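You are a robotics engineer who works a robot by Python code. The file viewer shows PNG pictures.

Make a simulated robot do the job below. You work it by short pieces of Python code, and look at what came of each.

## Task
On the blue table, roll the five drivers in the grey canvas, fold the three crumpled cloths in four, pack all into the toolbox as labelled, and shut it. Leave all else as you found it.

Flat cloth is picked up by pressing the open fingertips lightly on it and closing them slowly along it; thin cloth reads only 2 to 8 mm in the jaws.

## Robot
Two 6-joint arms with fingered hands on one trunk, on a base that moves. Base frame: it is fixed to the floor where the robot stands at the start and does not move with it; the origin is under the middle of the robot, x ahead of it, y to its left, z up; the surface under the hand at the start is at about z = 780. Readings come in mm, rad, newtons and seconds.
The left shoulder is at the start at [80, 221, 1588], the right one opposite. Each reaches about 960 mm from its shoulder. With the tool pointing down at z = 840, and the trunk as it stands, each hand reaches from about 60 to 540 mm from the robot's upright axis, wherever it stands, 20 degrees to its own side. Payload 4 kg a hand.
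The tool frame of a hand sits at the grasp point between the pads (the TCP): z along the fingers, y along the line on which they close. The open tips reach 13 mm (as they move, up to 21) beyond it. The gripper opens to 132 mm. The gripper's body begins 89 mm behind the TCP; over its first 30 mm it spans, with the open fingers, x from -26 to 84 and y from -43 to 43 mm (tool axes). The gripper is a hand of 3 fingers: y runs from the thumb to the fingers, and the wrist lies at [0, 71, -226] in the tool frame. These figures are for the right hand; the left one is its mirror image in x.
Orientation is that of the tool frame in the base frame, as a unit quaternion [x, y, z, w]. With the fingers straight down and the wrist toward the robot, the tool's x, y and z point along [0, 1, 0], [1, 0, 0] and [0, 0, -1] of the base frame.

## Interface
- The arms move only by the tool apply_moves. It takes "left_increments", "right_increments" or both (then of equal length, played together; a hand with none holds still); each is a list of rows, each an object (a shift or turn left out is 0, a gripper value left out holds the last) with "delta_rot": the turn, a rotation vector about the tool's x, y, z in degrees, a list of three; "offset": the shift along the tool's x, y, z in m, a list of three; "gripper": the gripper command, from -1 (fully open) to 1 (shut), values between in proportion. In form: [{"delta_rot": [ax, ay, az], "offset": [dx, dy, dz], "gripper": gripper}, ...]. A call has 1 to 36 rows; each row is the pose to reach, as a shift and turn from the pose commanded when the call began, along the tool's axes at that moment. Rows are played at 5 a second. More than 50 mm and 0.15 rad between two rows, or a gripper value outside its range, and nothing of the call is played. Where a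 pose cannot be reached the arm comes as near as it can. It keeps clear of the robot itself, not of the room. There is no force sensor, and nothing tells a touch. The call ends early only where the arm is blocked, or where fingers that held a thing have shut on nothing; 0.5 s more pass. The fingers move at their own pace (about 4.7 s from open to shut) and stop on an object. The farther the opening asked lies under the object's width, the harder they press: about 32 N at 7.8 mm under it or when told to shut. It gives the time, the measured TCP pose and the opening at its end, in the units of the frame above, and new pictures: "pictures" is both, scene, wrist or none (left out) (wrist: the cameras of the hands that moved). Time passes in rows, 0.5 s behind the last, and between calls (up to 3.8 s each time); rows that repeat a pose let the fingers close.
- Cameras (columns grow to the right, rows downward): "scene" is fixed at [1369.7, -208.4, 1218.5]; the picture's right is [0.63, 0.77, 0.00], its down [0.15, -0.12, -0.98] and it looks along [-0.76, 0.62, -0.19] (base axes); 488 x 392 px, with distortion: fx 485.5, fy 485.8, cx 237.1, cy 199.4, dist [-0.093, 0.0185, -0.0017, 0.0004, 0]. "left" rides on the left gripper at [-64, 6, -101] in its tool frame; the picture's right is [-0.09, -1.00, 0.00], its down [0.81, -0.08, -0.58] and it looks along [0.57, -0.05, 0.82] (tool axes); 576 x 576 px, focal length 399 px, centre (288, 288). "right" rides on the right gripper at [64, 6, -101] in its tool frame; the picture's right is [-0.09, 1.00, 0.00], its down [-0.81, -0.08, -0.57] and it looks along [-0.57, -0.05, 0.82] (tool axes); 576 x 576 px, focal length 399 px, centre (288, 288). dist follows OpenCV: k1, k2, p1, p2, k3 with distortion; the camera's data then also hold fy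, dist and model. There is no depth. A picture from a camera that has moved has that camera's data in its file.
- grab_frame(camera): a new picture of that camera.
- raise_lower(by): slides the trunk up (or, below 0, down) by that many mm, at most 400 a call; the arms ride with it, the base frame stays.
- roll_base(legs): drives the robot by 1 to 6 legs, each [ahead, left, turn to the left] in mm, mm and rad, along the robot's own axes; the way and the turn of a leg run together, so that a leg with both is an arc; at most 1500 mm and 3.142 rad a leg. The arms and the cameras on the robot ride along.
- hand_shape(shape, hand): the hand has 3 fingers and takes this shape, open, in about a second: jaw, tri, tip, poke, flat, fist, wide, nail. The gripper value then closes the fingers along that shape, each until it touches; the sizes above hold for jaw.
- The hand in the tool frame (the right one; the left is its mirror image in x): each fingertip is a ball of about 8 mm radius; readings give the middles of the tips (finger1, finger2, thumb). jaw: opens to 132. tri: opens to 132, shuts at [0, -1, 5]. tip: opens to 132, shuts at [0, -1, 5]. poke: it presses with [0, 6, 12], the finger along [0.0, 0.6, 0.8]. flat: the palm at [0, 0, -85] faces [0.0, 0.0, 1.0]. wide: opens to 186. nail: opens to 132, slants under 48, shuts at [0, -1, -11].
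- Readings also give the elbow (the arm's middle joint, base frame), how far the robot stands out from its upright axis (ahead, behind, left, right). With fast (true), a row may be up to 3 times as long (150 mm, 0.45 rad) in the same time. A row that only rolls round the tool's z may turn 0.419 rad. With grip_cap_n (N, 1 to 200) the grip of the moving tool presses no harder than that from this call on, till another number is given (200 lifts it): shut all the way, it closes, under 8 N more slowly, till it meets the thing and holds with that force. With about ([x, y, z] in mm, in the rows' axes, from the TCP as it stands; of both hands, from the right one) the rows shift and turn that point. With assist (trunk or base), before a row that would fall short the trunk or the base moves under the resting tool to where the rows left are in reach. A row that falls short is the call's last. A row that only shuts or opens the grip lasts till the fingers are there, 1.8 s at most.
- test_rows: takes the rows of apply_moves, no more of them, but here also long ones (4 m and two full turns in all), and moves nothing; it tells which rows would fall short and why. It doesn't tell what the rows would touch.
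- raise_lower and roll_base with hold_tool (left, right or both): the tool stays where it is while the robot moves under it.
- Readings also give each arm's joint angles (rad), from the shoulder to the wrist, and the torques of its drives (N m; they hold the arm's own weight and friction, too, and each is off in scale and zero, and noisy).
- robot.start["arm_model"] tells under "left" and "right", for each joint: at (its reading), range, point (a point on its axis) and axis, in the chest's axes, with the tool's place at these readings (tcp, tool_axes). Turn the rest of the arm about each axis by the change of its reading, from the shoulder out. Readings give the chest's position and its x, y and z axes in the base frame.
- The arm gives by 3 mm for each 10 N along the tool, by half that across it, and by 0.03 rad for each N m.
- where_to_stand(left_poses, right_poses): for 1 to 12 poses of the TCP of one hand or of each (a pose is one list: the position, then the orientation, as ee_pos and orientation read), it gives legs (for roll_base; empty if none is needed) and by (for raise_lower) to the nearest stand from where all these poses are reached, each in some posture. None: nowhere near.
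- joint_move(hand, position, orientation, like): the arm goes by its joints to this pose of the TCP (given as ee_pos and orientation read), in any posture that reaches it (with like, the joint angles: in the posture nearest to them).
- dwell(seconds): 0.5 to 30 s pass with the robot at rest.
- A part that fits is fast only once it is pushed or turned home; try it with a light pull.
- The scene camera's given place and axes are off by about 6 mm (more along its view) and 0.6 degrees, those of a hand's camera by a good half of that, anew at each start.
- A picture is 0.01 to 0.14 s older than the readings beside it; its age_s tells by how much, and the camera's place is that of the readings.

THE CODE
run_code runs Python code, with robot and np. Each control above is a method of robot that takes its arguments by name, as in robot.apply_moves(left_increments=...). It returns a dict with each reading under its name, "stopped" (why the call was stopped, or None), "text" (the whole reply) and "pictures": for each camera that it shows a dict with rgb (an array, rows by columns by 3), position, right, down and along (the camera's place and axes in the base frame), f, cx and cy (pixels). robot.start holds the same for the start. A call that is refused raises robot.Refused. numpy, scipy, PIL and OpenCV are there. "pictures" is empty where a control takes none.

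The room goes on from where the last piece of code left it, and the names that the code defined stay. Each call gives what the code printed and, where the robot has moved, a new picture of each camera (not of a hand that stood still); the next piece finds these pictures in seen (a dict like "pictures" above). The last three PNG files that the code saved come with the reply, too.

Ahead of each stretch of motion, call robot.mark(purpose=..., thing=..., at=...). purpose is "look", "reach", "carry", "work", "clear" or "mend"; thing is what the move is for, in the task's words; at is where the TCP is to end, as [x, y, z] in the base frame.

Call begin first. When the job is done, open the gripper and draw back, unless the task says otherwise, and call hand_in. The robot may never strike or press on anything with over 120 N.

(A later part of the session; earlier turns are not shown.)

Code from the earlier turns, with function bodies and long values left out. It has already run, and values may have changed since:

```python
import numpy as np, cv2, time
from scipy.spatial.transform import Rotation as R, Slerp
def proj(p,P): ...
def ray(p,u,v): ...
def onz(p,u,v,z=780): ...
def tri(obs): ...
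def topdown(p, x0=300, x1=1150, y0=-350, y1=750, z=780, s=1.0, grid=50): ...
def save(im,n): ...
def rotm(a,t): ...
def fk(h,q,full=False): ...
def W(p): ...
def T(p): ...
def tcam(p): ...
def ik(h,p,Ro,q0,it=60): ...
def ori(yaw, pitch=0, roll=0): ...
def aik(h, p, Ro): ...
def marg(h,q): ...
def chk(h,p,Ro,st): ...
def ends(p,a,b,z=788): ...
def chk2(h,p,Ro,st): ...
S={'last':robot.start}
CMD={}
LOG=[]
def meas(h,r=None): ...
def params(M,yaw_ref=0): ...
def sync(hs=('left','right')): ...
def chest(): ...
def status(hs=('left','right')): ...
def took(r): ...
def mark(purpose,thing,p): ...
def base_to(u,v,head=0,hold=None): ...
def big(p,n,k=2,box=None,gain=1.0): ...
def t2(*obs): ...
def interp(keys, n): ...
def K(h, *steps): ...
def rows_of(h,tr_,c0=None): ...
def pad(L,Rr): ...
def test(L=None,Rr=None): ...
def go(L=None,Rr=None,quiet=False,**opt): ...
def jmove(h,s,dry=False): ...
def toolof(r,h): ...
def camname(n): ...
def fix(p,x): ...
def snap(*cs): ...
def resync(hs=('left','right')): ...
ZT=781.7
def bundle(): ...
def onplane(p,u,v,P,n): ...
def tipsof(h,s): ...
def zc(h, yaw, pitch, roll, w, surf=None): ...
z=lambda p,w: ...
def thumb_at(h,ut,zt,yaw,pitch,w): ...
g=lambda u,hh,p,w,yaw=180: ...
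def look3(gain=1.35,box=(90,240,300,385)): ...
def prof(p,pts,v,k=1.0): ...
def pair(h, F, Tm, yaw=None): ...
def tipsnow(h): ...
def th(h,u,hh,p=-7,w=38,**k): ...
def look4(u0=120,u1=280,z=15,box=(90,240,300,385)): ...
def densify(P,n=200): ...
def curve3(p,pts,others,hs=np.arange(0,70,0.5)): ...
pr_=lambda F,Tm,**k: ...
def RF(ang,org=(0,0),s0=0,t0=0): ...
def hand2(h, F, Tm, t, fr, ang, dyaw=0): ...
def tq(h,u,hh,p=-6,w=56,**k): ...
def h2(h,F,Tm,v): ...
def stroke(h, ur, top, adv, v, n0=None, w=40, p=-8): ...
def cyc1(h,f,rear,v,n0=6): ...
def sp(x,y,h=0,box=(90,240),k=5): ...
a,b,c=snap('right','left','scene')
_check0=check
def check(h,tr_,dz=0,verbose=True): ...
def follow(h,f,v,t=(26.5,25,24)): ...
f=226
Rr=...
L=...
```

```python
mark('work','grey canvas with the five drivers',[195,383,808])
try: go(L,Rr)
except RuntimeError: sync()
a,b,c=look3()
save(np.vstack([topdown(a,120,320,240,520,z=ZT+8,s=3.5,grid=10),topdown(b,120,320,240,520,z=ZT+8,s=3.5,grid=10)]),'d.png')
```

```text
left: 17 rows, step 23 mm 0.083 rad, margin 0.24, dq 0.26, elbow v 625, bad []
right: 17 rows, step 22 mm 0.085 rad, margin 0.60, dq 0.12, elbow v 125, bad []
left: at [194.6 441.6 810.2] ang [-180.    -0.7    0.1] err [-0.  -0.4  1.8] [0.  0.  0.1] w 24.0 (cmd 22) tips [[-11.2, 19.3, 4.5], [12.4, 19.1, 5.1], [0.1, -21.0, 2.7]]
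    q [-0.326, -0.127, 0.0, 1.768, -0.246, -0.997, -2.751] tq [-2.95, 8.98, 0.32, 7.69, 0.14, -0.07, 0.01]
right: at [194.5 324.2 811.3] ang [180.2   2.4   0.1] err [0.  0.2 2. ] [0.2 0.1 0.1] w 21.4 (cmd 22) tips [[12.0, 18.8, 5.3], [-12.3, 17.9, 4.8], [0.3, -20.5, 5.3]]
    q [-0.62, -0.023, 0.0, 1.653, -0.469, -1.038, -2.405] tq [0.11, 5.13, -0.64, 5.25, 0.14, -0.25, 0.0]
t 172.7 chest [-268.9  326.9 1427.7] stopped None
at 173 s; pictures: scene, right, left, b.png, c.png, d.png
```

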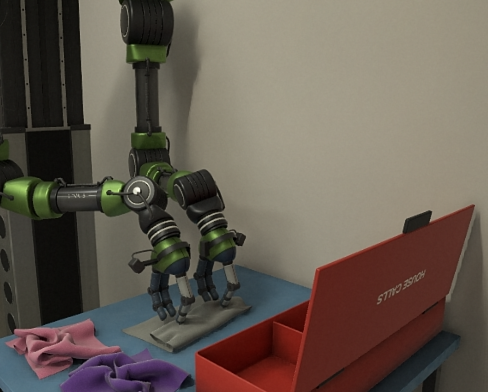

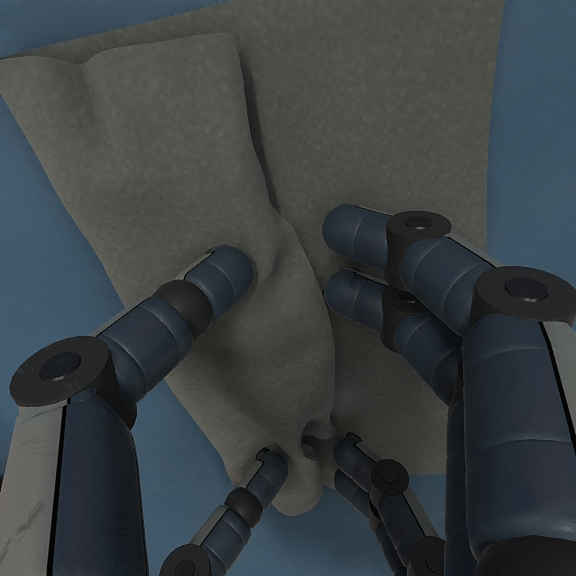

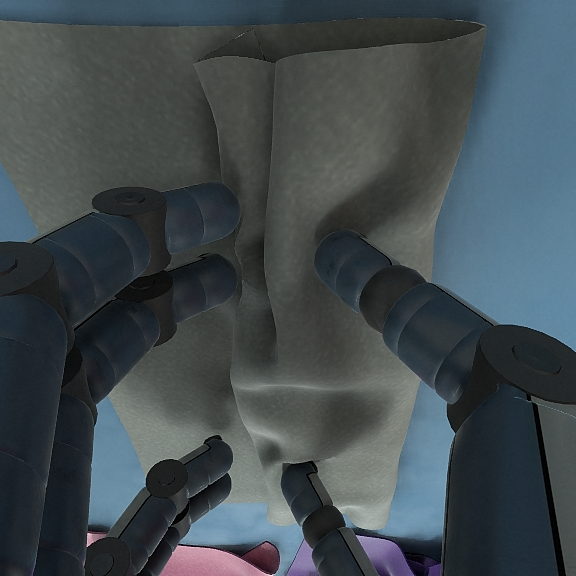

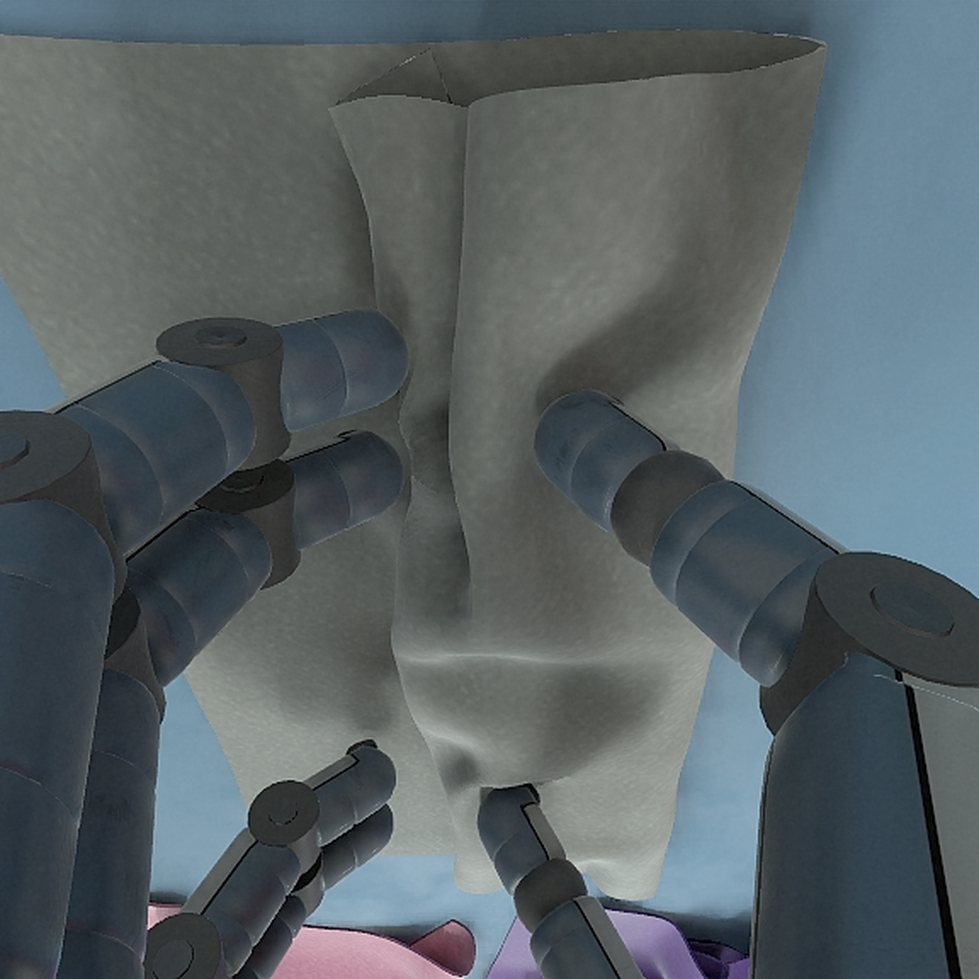

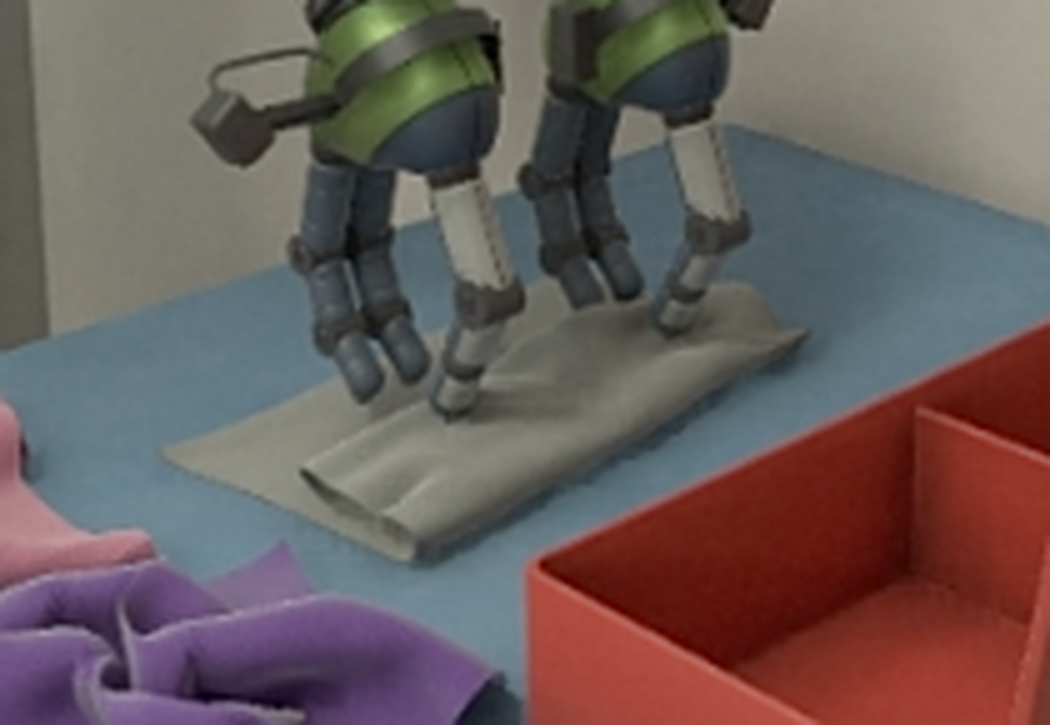

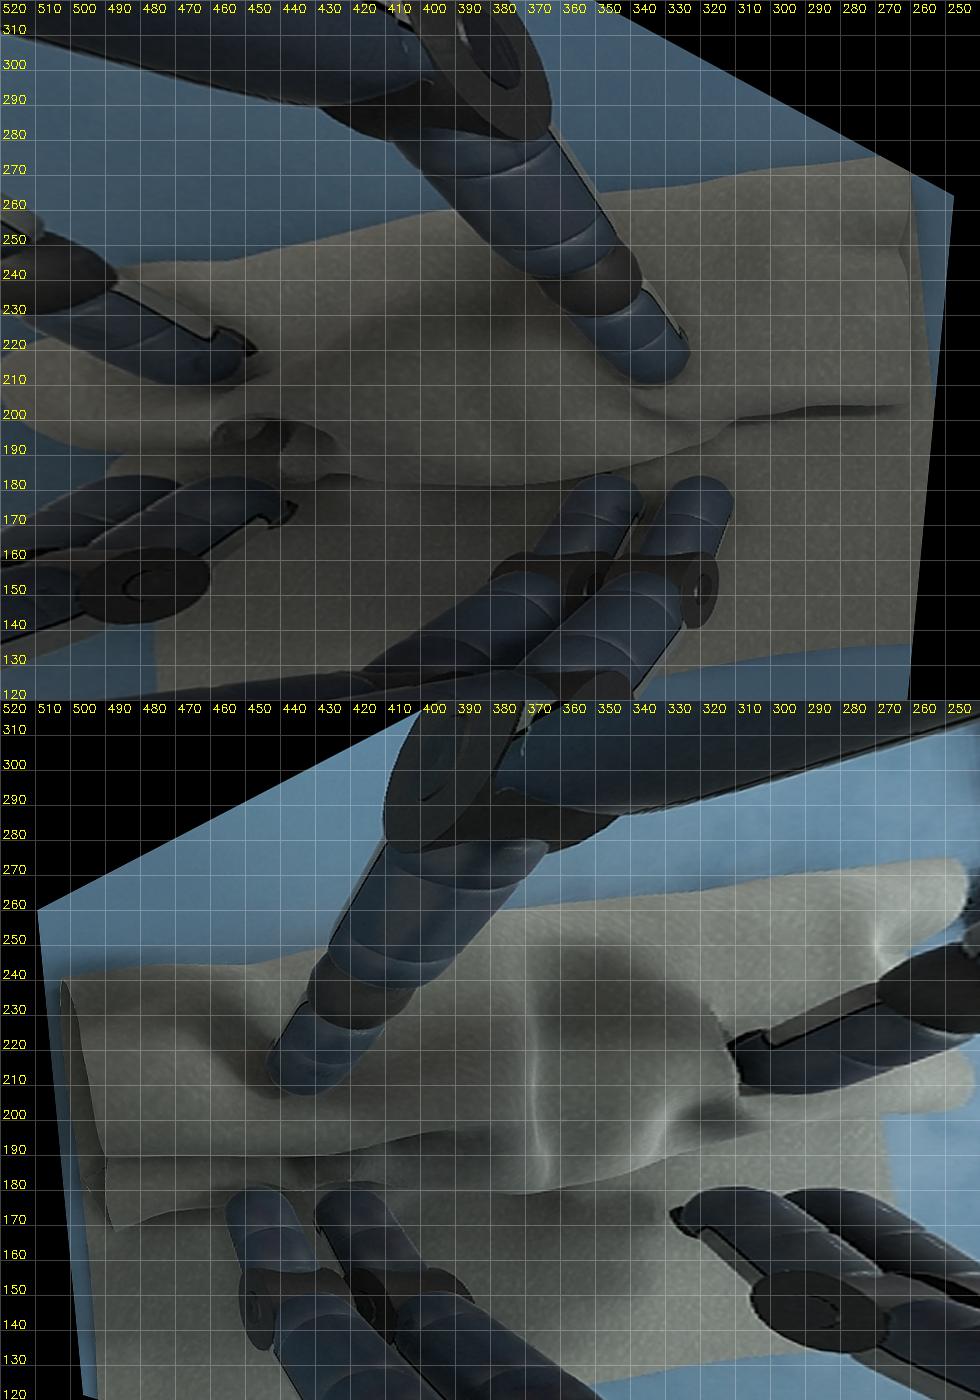

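```python
a,b,c=snap('right','left','scene')
print('tail R cam',[np.round(onz(a,x,y,ZT+1)[:2]).tolist() for x,y in [(503,5),(490,100),(486,200),(446,473),(380,475),(230,3),(100,35)]])
print('tail L cam',[np.round(onz(b,x,y,ZT+1)[:2]).tolist() for x,y in [(2,22),(100,25),(2,162),(36,228),(100,402),(145,500),(265,503)]])
print('scene',np.round(onz(c,90+163/5,240+453/5,ZT+1)))
print('rear L cam',[np.round(onz(b,x,y,ZT+7)[:2]).tolist() for x,y in [(486,26),(462,130),(436,220),(418,390),(398,470),(388,525)]])
print('rear R cam',[np.round(onz(a,x,y,ZT+7)[:2]).tolist() for x,y in [(2,92),(40,165),(85,240),(122,303),(170,390),(226,478)]])
big(a,'a.png',1.7,gain=1.5)
```

```text
tail R cam [[134.0, 261.0], [132.0, 284.0], [128.0, 316.0], [118.0, 487.0], [157.0, 488.0], [206.0, 254.0], [244.0, 258.0]]
tail L cam [[117.0, 491.0], [142.0, 493.0], [105.0, 453.0], [110.0, 430.0], [116.0, 338.0], [128.0, 248.0], [201.0, 254.0]]
scene [135. 245. 783.]
rear L cam [[241.0, 502.0], [244.0, 478.0], [245.0, 450.0], [262.0, 370.0], [269.0, 307.0], [277.0, 248.0]]
rear R cam [[275.0, 269.0], [274.0, 290.0], [270.0, 318.0], [266.0, 347.0], [260.0, 400.0], [247.0, 479.0]]
at 173 s; pictures: a.png
```

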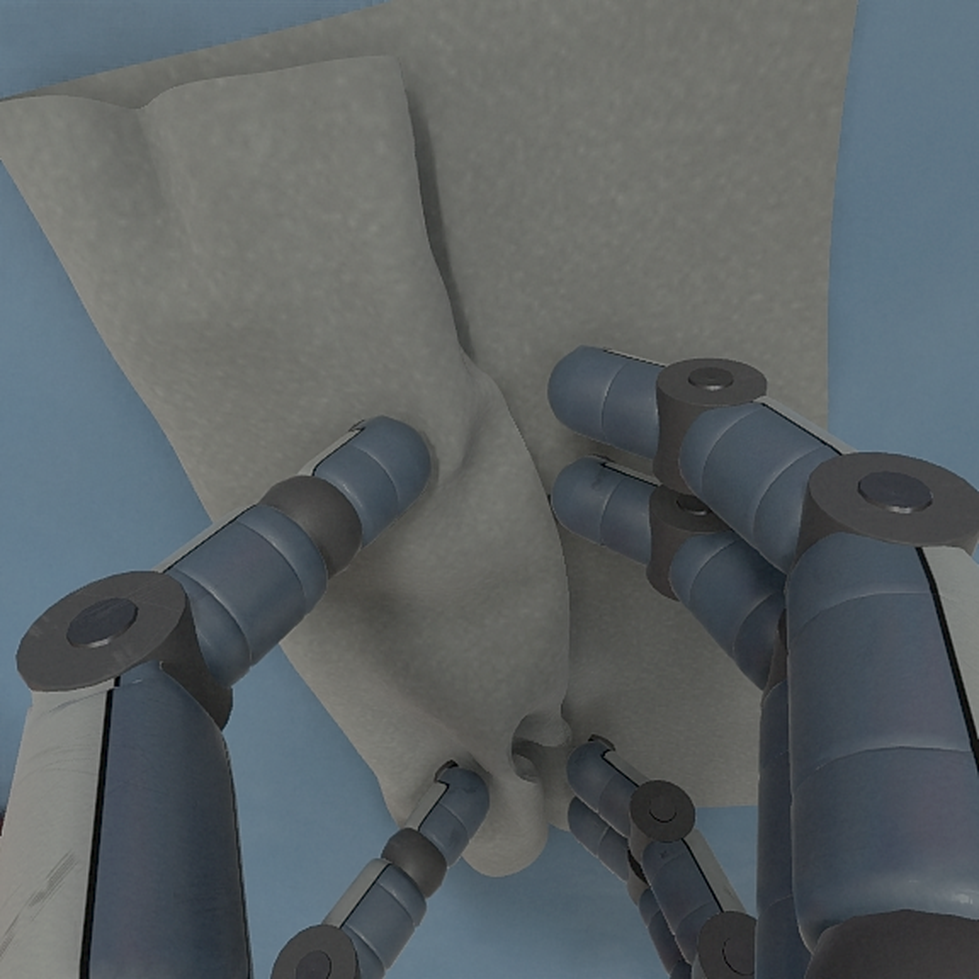

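```python
ANG=7.0
fr=RF(ANG,(259,380))
def hr(h,F,Tm): return hand2(h,F,Tm,-57 if h=='right' else 62,fr,ANG)
def rearpinch(h,f,hf,rear):
    return [(2,dict(dz=9)),(4,hr(h,(f,hf+9),(rear+14,22))),(3,hr(h,(f,hf),(rear+13,8.3))),(3,hr(h,(f,hf),(f+31,8.5))),(2,hr(h,(f,hf),(f+27,hf-11))),(2,hr(h,(f,hf),(f+22,hf-4))),(3,hr(h,(f+1,hf+1),(f+17,hf+1.5))),(2,dict(w=0))]
Rr=K('right',*rearpinch('right',-36,25.5,2));L=K('left',*rearpinch('left',-36,23.5,-3))
print(np.round(Rr,1))
test(L,Rr)
```

```text
[[194.4 324.  814.4 180.    2.3   0.   21.9]
 [194.4 324.  818.3 180.    2.3   0.   21.9]
 [204.2 323.7 818.  181.1   0.1  -0.2  25.7]
 [225.6 323.2 817.1 183.6  -4.9  -0.8  29.6]
 [247.  322.6 815.9 186.  -10.5  -1.4  33.4]
 [256.7 322.3 814.3 187.2 -14.5  -1.8  37.3]
 [256.7 322.3 810.6 187.3 -16.3  -2.1  37.4]
 [256.7 322.3 805.5 187.4 -17.7  -2.2  37.5]
 [256.6 322.3 802.9 187.4 -19.5  -2.5  37.6]
 [254.6 322.  802.8 187.6 -23.3  -3.1  31.5]
 [250.6 321.5 802.7 187.9 -27.9  -3.7  25.3]
 [247.5 321.2 802.7 188.1 -30.1  -4.1  19.2]
 [246.2 321.  803.9 187.9 -28.   -3.8  16.1]
 [245.  320.9 805.9 187.7 -23.9  -3.1  13. ]
 [243.3 320.6 807.8 187.4 -18.5  -2.4   9.6]
 [241.7 320.5 809.6 187.2 -12.8  -1.6   6.2]
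 [240.5 320.3 811.  187.1  -7.9  -1.    4.1]
 [239.4 320.2 812.3 187.   -3.6  -0.4   2.1]
 [239.  320.1 812.9 187.   -1.8  -0.2   0. ]
 [239.  320.1 812.9 187.   -1.8  -0.2   0. ]
 [239.  320.1 812.9 187.   -1.8  -0.2   0. ]]
left: 21 rows, step 16 mm 0.107 rad, margin 0.21, dq 0.10, elbow v 549, bad []
right: 21 rows, step 21 mm 0.107 rad, margin 0.17, dq 0.13, elbow v 190, bad []
every row is in reach
left fingertips at the last pose, as now bent (base frame): [[593.0, 375.0, 806.0], [599.0, 351.0, 805.0], [634.0, 372.0, 806.0]]
right fingertips at the last pose, as now bent (base frame): [[626.0, 235.0, 809.0], [621.0, 259.0, 809.0], [662.0, 256.0, 808.0]]
at 173 s; pictures: scene
```

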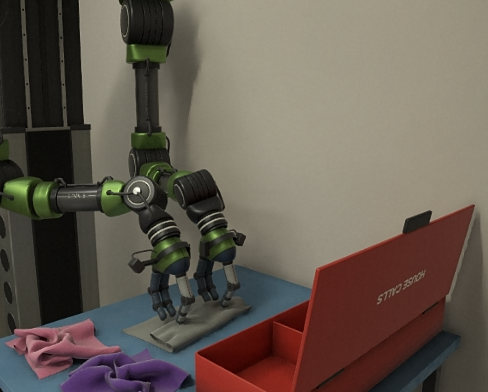

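```python
def fixw(tr,w0=None):
    # below 14 mm the opening changes by at least 3.2 mm a row
    tr=tr.copy()
    for i in range(1,len(tr)):
        if tr[i,6]<14 and tr[i,6]<tr[i-1,6]+1e-6 and tr[i-1,6]<18:
            tr[i,6]=max(0,min(tr[i,6],tr[i-1,6]-3.2))
            if tr[i,6]<3.1: tr[i,6]=0
        elif tr[i-1,6]<14 and tr[i,6]<14 and tr[i,6]>tr[i-1,6] : tr[i,6]=max(0,tr[i-1,6]-3.2)
    return tr
def rearpinch(h,f,hf,rear):
    return [(2,dict(dz=9)),(4,hr(h,(f,hf+9),(rear+14,22))),(3,hr(h,(f,hf),(rear+13,8.3))),(4,hr(h,(f,hf),(f+31,8.5))),(2,hr(h,(f,hf),(f+27,hf-11))),(2,hr(h,(f,hf),(f+22,hf-4))),(3,hr(h,(f+1,hf+1),(f+17,hf+1.5))),(1,dict(w=0))]
Rr=fixw(K('right',*rearpinch('right',-36,25.5,2)));L=fixw(K('left',*rearpinch('left',-36,23.5,-3)))
print(np.round(Rr[:,6],1),np.round(L[:,6],1))
mark('work','grey canvas with the five drivers',[232,383,812])
try: go(L,Rr,grip_cap_n=25)
except RuntimeError: sync()
a,b,c=look3()
```

```text
[21.9 21.9 25.7 29.6 33.4 37.3 37.4 37.5 37.6 33.  28.4 23.8 19.2 16.1 12.9  9.6  6.2  0.   0.   0.   0. ] [21.8 21.8 24.3 26.9 29.4 32.  32.1 32.2 32.2 28.7 25.2 21.7 18.2 15.6 12.4  9.2  6.   0.   0.   0.   0. ]
left: 21 rows, step 16 mm 0.107 rad, margin 0.21, dq 0.10, elbow v 549, bad []
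right: 21 rows, step 21 mm 0.107 rad, margin 0.17, dq 0.13, elbow v 190, bad []
left: at [225.2 437.5 811.8] ang [-172.9   -1.8   -0.3] err [ 0.7 -0.7  0.9] [ 0.1 -0.  -0.1] w 7.0 (cmd 0) tips [[-11.7, 6.1, 3.6], [12.0, 6.8, 2.9], [0.5, -3.6, -0.3]]
    q [-0.325, -0.031, 0.0, 1.679, -0.312, -1.051, -2.621] tq [-2.15, 12.56, 0.44, 9.76, -0.22, 0.42, 0.01]
right: at [239.3 320.  813.2] ang [187.   -2.   -0.1] err [ 0.3 -0.1  0.3] [ 0.  -0.3  0.1] w 8.0 (cmd 0) tips [[12.5, 7.0, 2.8], [-11.8, 8.5, 3.2], [0.4, -4.3, -1.1]]
    q [-0.511, 0.101, 0.0, 1.532, -0.276, -1.021, -2.681] tq [0.11, 7.84, -0.53, 7.41, 0.03, 0.18, -0.15]
t 177.5 chest [-268.1  326.8 1427.7] stopped None
at 178 s; pictures: scene, right, left, a.png, b.png, c.png
```

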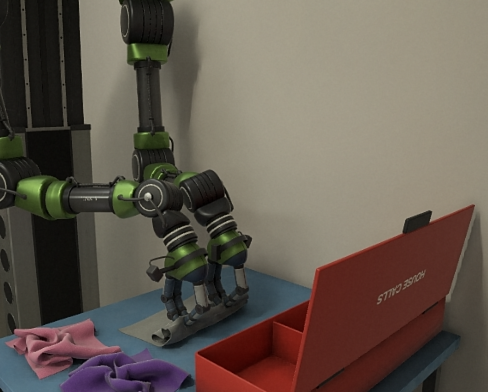

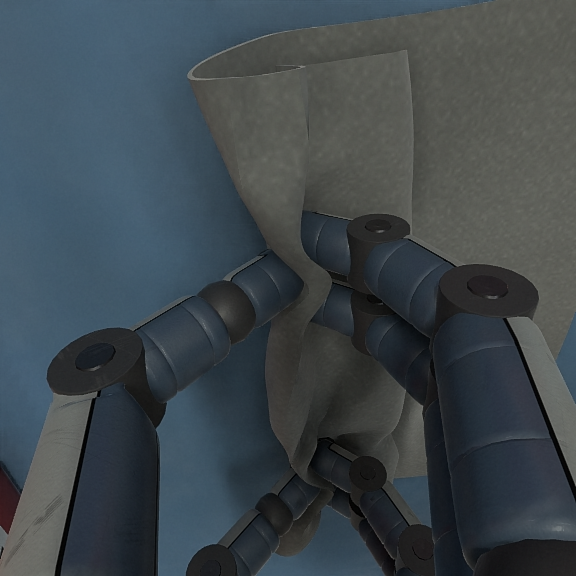

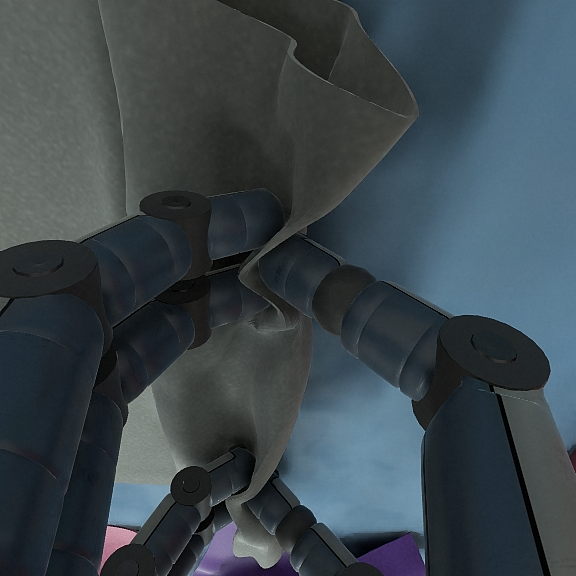

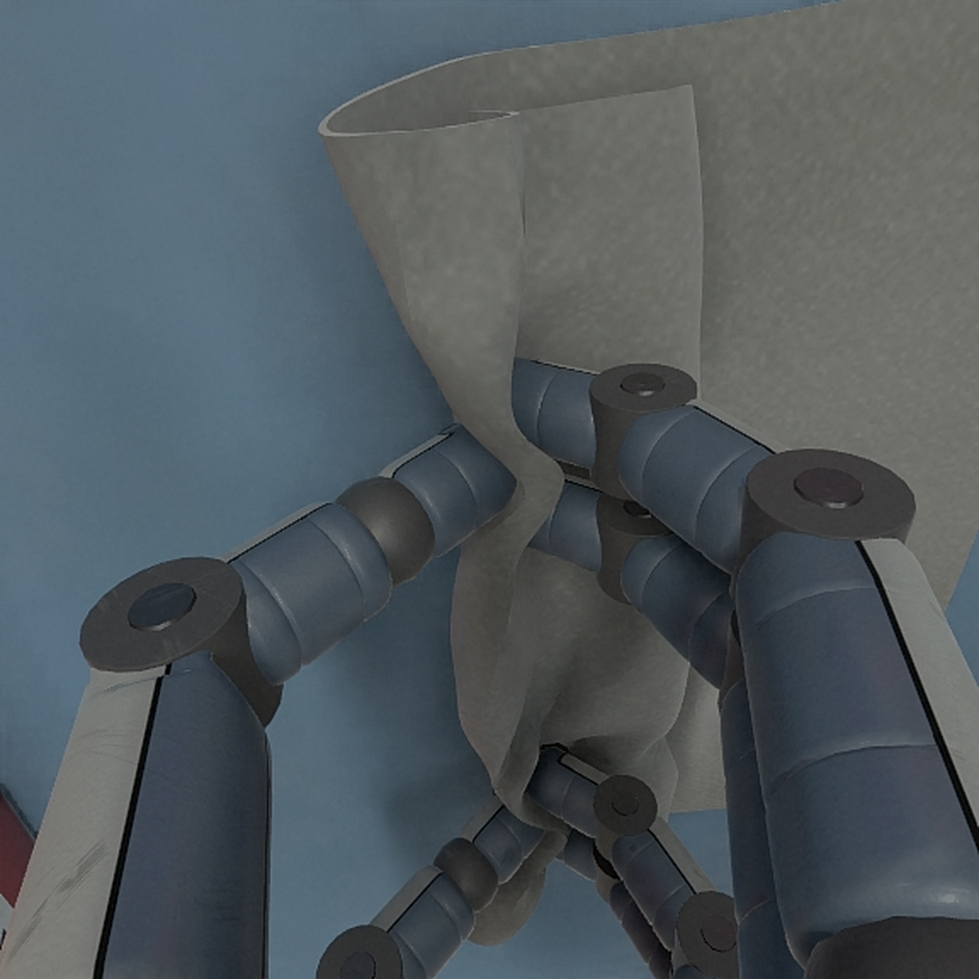

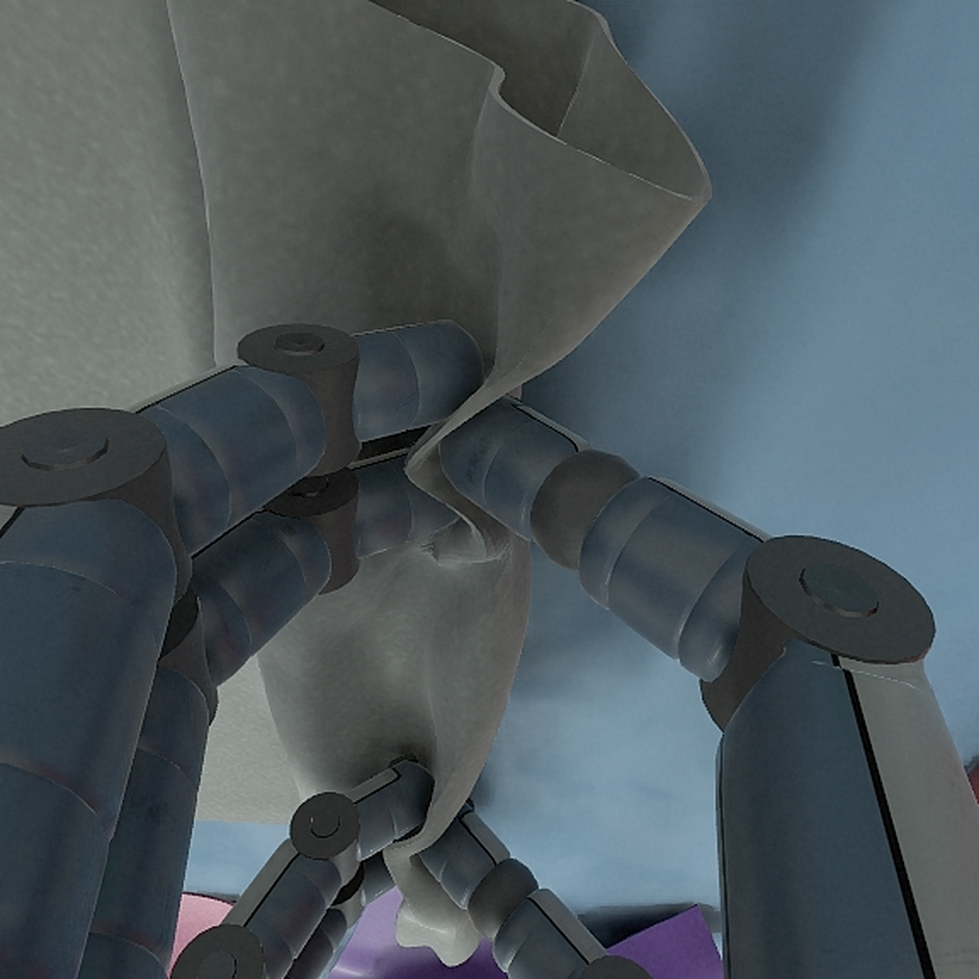

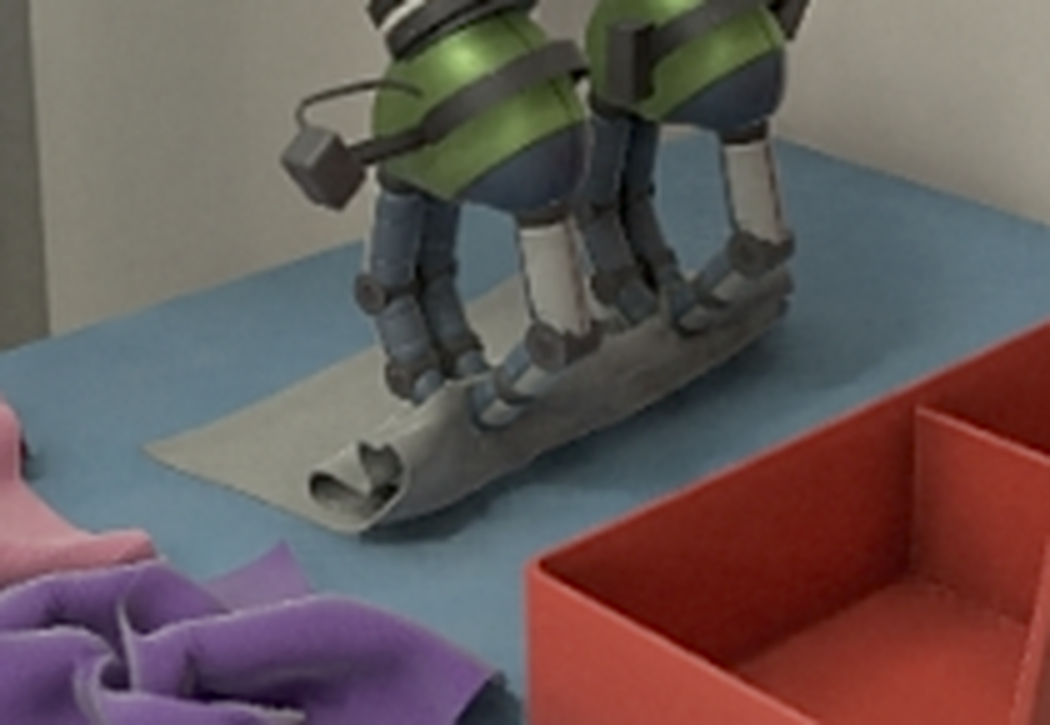

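```python
def fp(h,s,hh,p,t=None,ang=None,frame=None):
    frame=frame or fr; ang=ANG if ang is None else ang
    t=(-57 if h=='right' else 62) if t is None else t
    M=R.from_euler('z',ang,degrees=True).as_matrix()@ori(180,p,0);pa=params(M,180 if h=='right' else -180)
    return dict(p=np.r_[frame(s,t),ZT+3+hh],yaw=pa[0],pitch=pa[1],roll=pa[2])
def arc(h): return [(2,fp(h,-42,42,2)),(2,fp(h,-62,49,6)),(2,fp(h,-88,47,10)),(2,fp(h,-115,38,13)),(2,fp(h,-138,28,15))]
Rr=K('right',*arc('right'));L=K('left',*arc('left'))
print(check('left',L),check('right',Rr))
```

```text
left: 10 rows, step 15 mm 0.037 rad, margin 0.39, dq 0.09, elbow v 613, bad []
right: 10 rows, step 15 mm 0.037 rad, margin 0.34, dq 0.08, elbow v 139, bad []
True True
at 178 s; pictures: none, as the robot has not moved
```

```python
mark('work','grey canvas with the five drivers',[122,363,813])
try: go(L,Rr)
except RuntimeError: sync()
a,b,c=look3()
```

```text
left: 10 rows, step 15 mm 0.037 rad, margin 0.39, dq 0.09, elbow v 613, bad []
right: 10 rows, step 15 mm 0.037 rad, margin 0.34, dq 0.08, elbow v 139, bad []
left: at [114.7 424.3 813.1] ang [-172.5   14.8    1.9] err [ 0.2 -0.4  0.4] [ 0.2 -0.  -0. ] w 7.0 (cmd 0) tips [[-11.7, 6.1, 3.6], [12.0, 6.8, 2.9], [0.5, -3.6, -0.3]]
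    q [-0.661, -0.405, 0.0, 1.925, -0.817, -0.918, -2.047] tq [-2.29, 3.29, 0.35, 9.73, -0.5, 0.25, 0.02]
right: at [128.8 306.  813.7] ang [187.2  14.9   1.8] err [-0.2 -0.6  1. ] [-0.   0.1 -0.1] w 7.8 (cmd 0) tips [[12.5, 7.0, 2.8], [-11.8, 8.5, 3.2], [0.4, -4.3, -1.1]]
    q [-0.763, -0.298, 0.0, 1.85, -0.721, -0.841, -2.208] tq [-0.57, 2.81, -0.1, 7.14, -0.16, 0.14, -0.19]
t 180.2 chest [-269.4  326.7 1427.7] stopped None
at 181 s; pictures: scene, right, left, a.png, b.png, c.png
```

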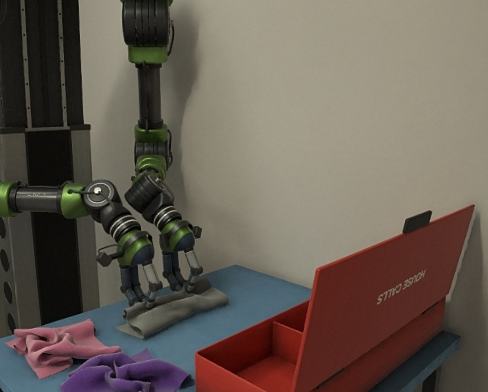

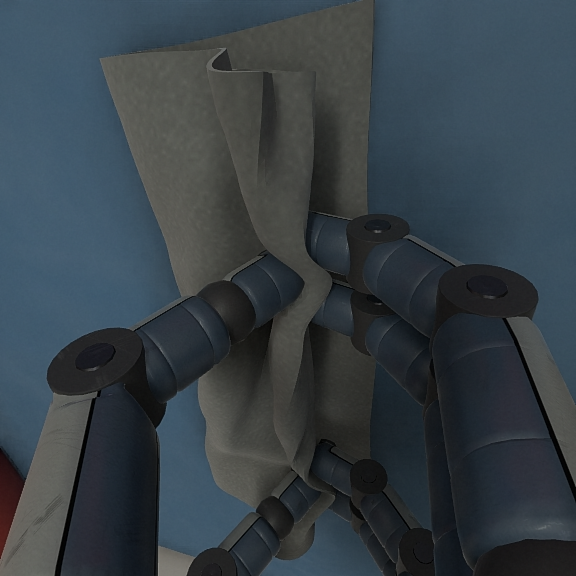

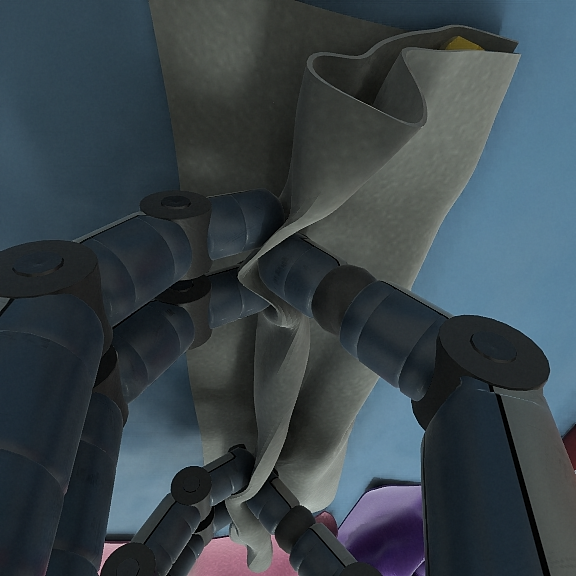

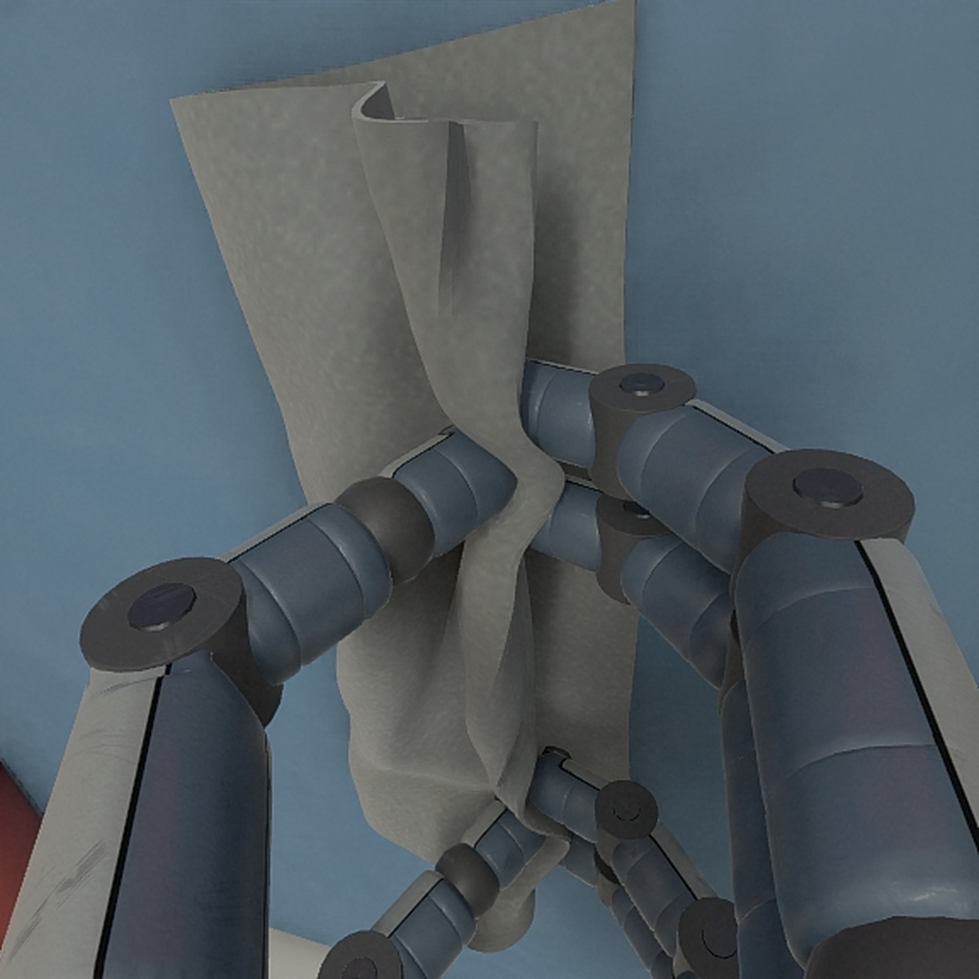

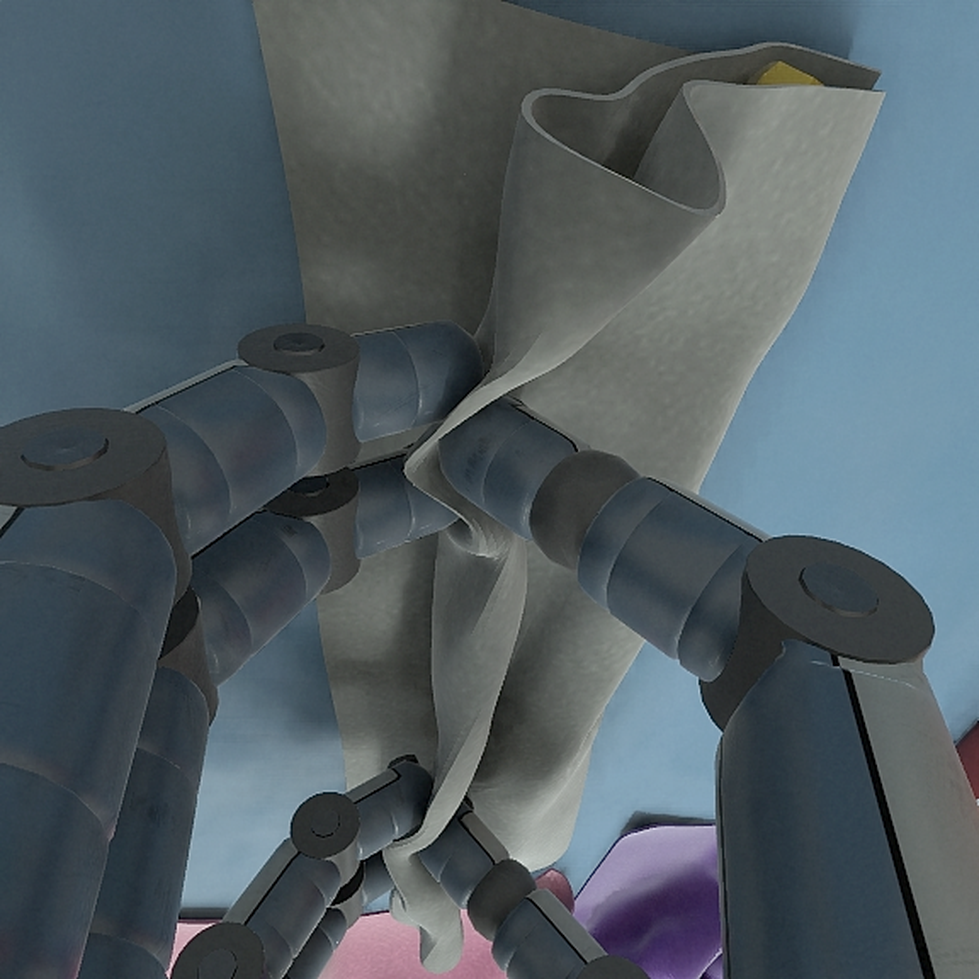

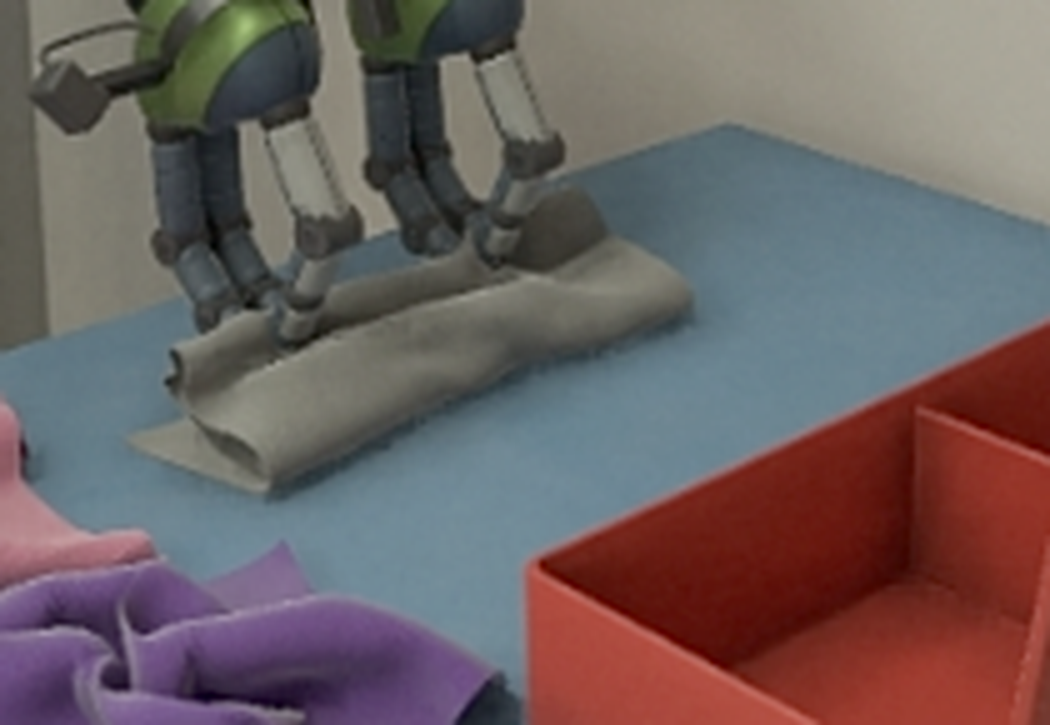

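```python
def pz(p,pts,h,k=1.0): return [np.round(onz(p,x/k,y/k,ZT+h)[:2]).tolist() for x,y in pts]
print('tail R',pz(a,[(373,1),(368,180),(372,400),(370,455)],1))
print('tail L',pz(b,[(150,2),(178,188),(203,460)],1))
print('rear R',pz(a,[(100,58),(140,180),(180,293),(200,410),(215,482)],8))
print('rear L',pz(b,[(519,53),(470,175),(410,285),(360,405),(335,500)],8))
print('left edge',pz(b,[(300,2),(400,30)],1), pz(b,[(405,50),(470,53),(519,53)],18),pz(b,[(450,27),(517,42)],3))
print('yellow',pz(b,[(460,38),(482,48)],10))
print('right edge',pz(a,[(230,33),(373,1)],1))
print(sp(128,440),sp(268,492),sp(692,310,4))
big(b,'b.png',6,(400,10,540,100),gain=1.4)
big(c,'c.png',12,(108,298,160,345),gain=1.5)
```

```text
tail R [[117.0, 237.0], [112.0, 284.0], [94.0, 393.0], [89.0, 439.0]]
tail L [[78.0, 478.0], [87.0, 432.0], [110.0, 283.0]]
rear R [[198.0, 253.0], [193.0, 292.0], [185.0, 342.0], [185.0, 425.0], [183.0, 503.0]]
rear L [[184.0, 489.0], [187.0, 451.0], [182.0, 403.0], [185.0, 328.0], [200.0, 232.0]]
left edge [[115.0, 486.0], [146.0, 487.0]] [[140.0, 482.0], [159.0, 485.0], [175.0, 488.0]] [[160.0, 490.0], [185.0, 492.0]]
yellow [[160.0, 488.0], [168.0, 487.0]]
right edge [[157.0, 245.0], [117.0, 237.0]]
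[113.0, 242.0, 0.0] [189.0, 257.0, 0.0] [182.0, 488.0, 4.0]
at 181 s; pictures: b.png, c.png
```

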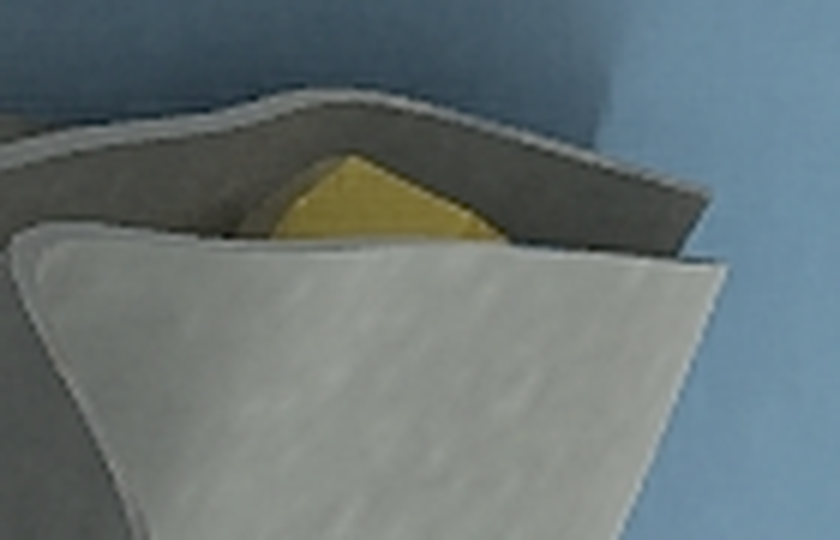

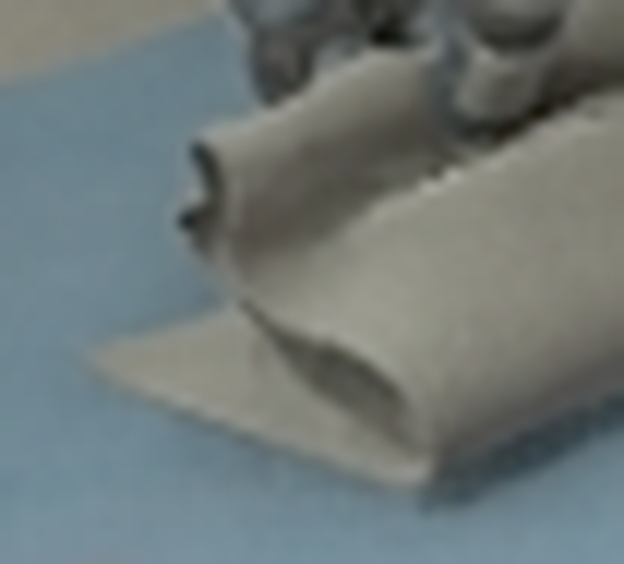

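```python
mark('clear','grey canvas with the five drivers',[135,365,835])
Rr=K('right',(2,dict(du=-3,dz=-7,w=10)),(3,dict(du=-6,dz=1,w=26)),(3,dict(du=20,dz=30,pitch=4,roll=0,yaw=184,w=40)))
L=K('left',(2,dict(du=-1,dz=-8,w=10,pitch=13)),(3,dict(du=-3,dz=1,w=26,pitch=10)),(3,dict(du=20,dv=14,dz=31,pitch=2,roll=0,yaw=-174,w=40)))
print(check('left',L),check('right',Rr))
try: go(L,Rr)
except RuntimeError: sync()
a,b,c=look3()
```

```text
left: 8 rows, step 18 mm 0.061 rad, margin 0.49, dq 0.15, elbow v 611, bad []
right: 8 rows, step 16 mm 0.092 rad, margin 0.55, dq 0.13, elbow v 88, bad []
True True
left: 8 rows, step 18 mm 0.061 rad, margin 0.49, dq 0.15, elbow v 611, bad []
right: 8 rows, step 16 mm 0.092 rad, margin 0.55, dq 0.13, elbow v 88, bad []
left: at [129.9 438.  837.5] ang [-173.9    2.     0.2] err [-0.5 -0.7  0.8] [0.1 0.  0.2] w 38.9 (cmd 40) tips [[-12.1, 27.5, 5.1], [12.3, 28.4, 6.6], [-0.3, -29.8, 3.6]]
    q [-0.456, -0.3, 0.0, 1.99, -0.417, -1.073, -2.498] tq [-2.3, 6.49, 0.74, 9.76, -0.31, 0.28, 0.02]
right: at [139.4 306.1 837.7] ang [184.1   4.    0. ] err [-0.5 -0.5  1. ] [ 0.1 -0.   0. ] w 38.8 (cmd 40) tips [[12.3, 27.7, 5.3], [-11.4, 28.2, 5.9], [0.6, -29.0, 4.1]]
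    q [-0.675, -0.187, 0.0, 1.885, -0.471, -1.077, -2.445] tq [0.56, 4.39, -1.33, 7.45, 0.03, 0.21, -0.02]
t 183.0 chest [-269.8  326.7 1427.7] stopped None
at 183 s; pictures: scene, right, left, a.png, b.png, c.png
```

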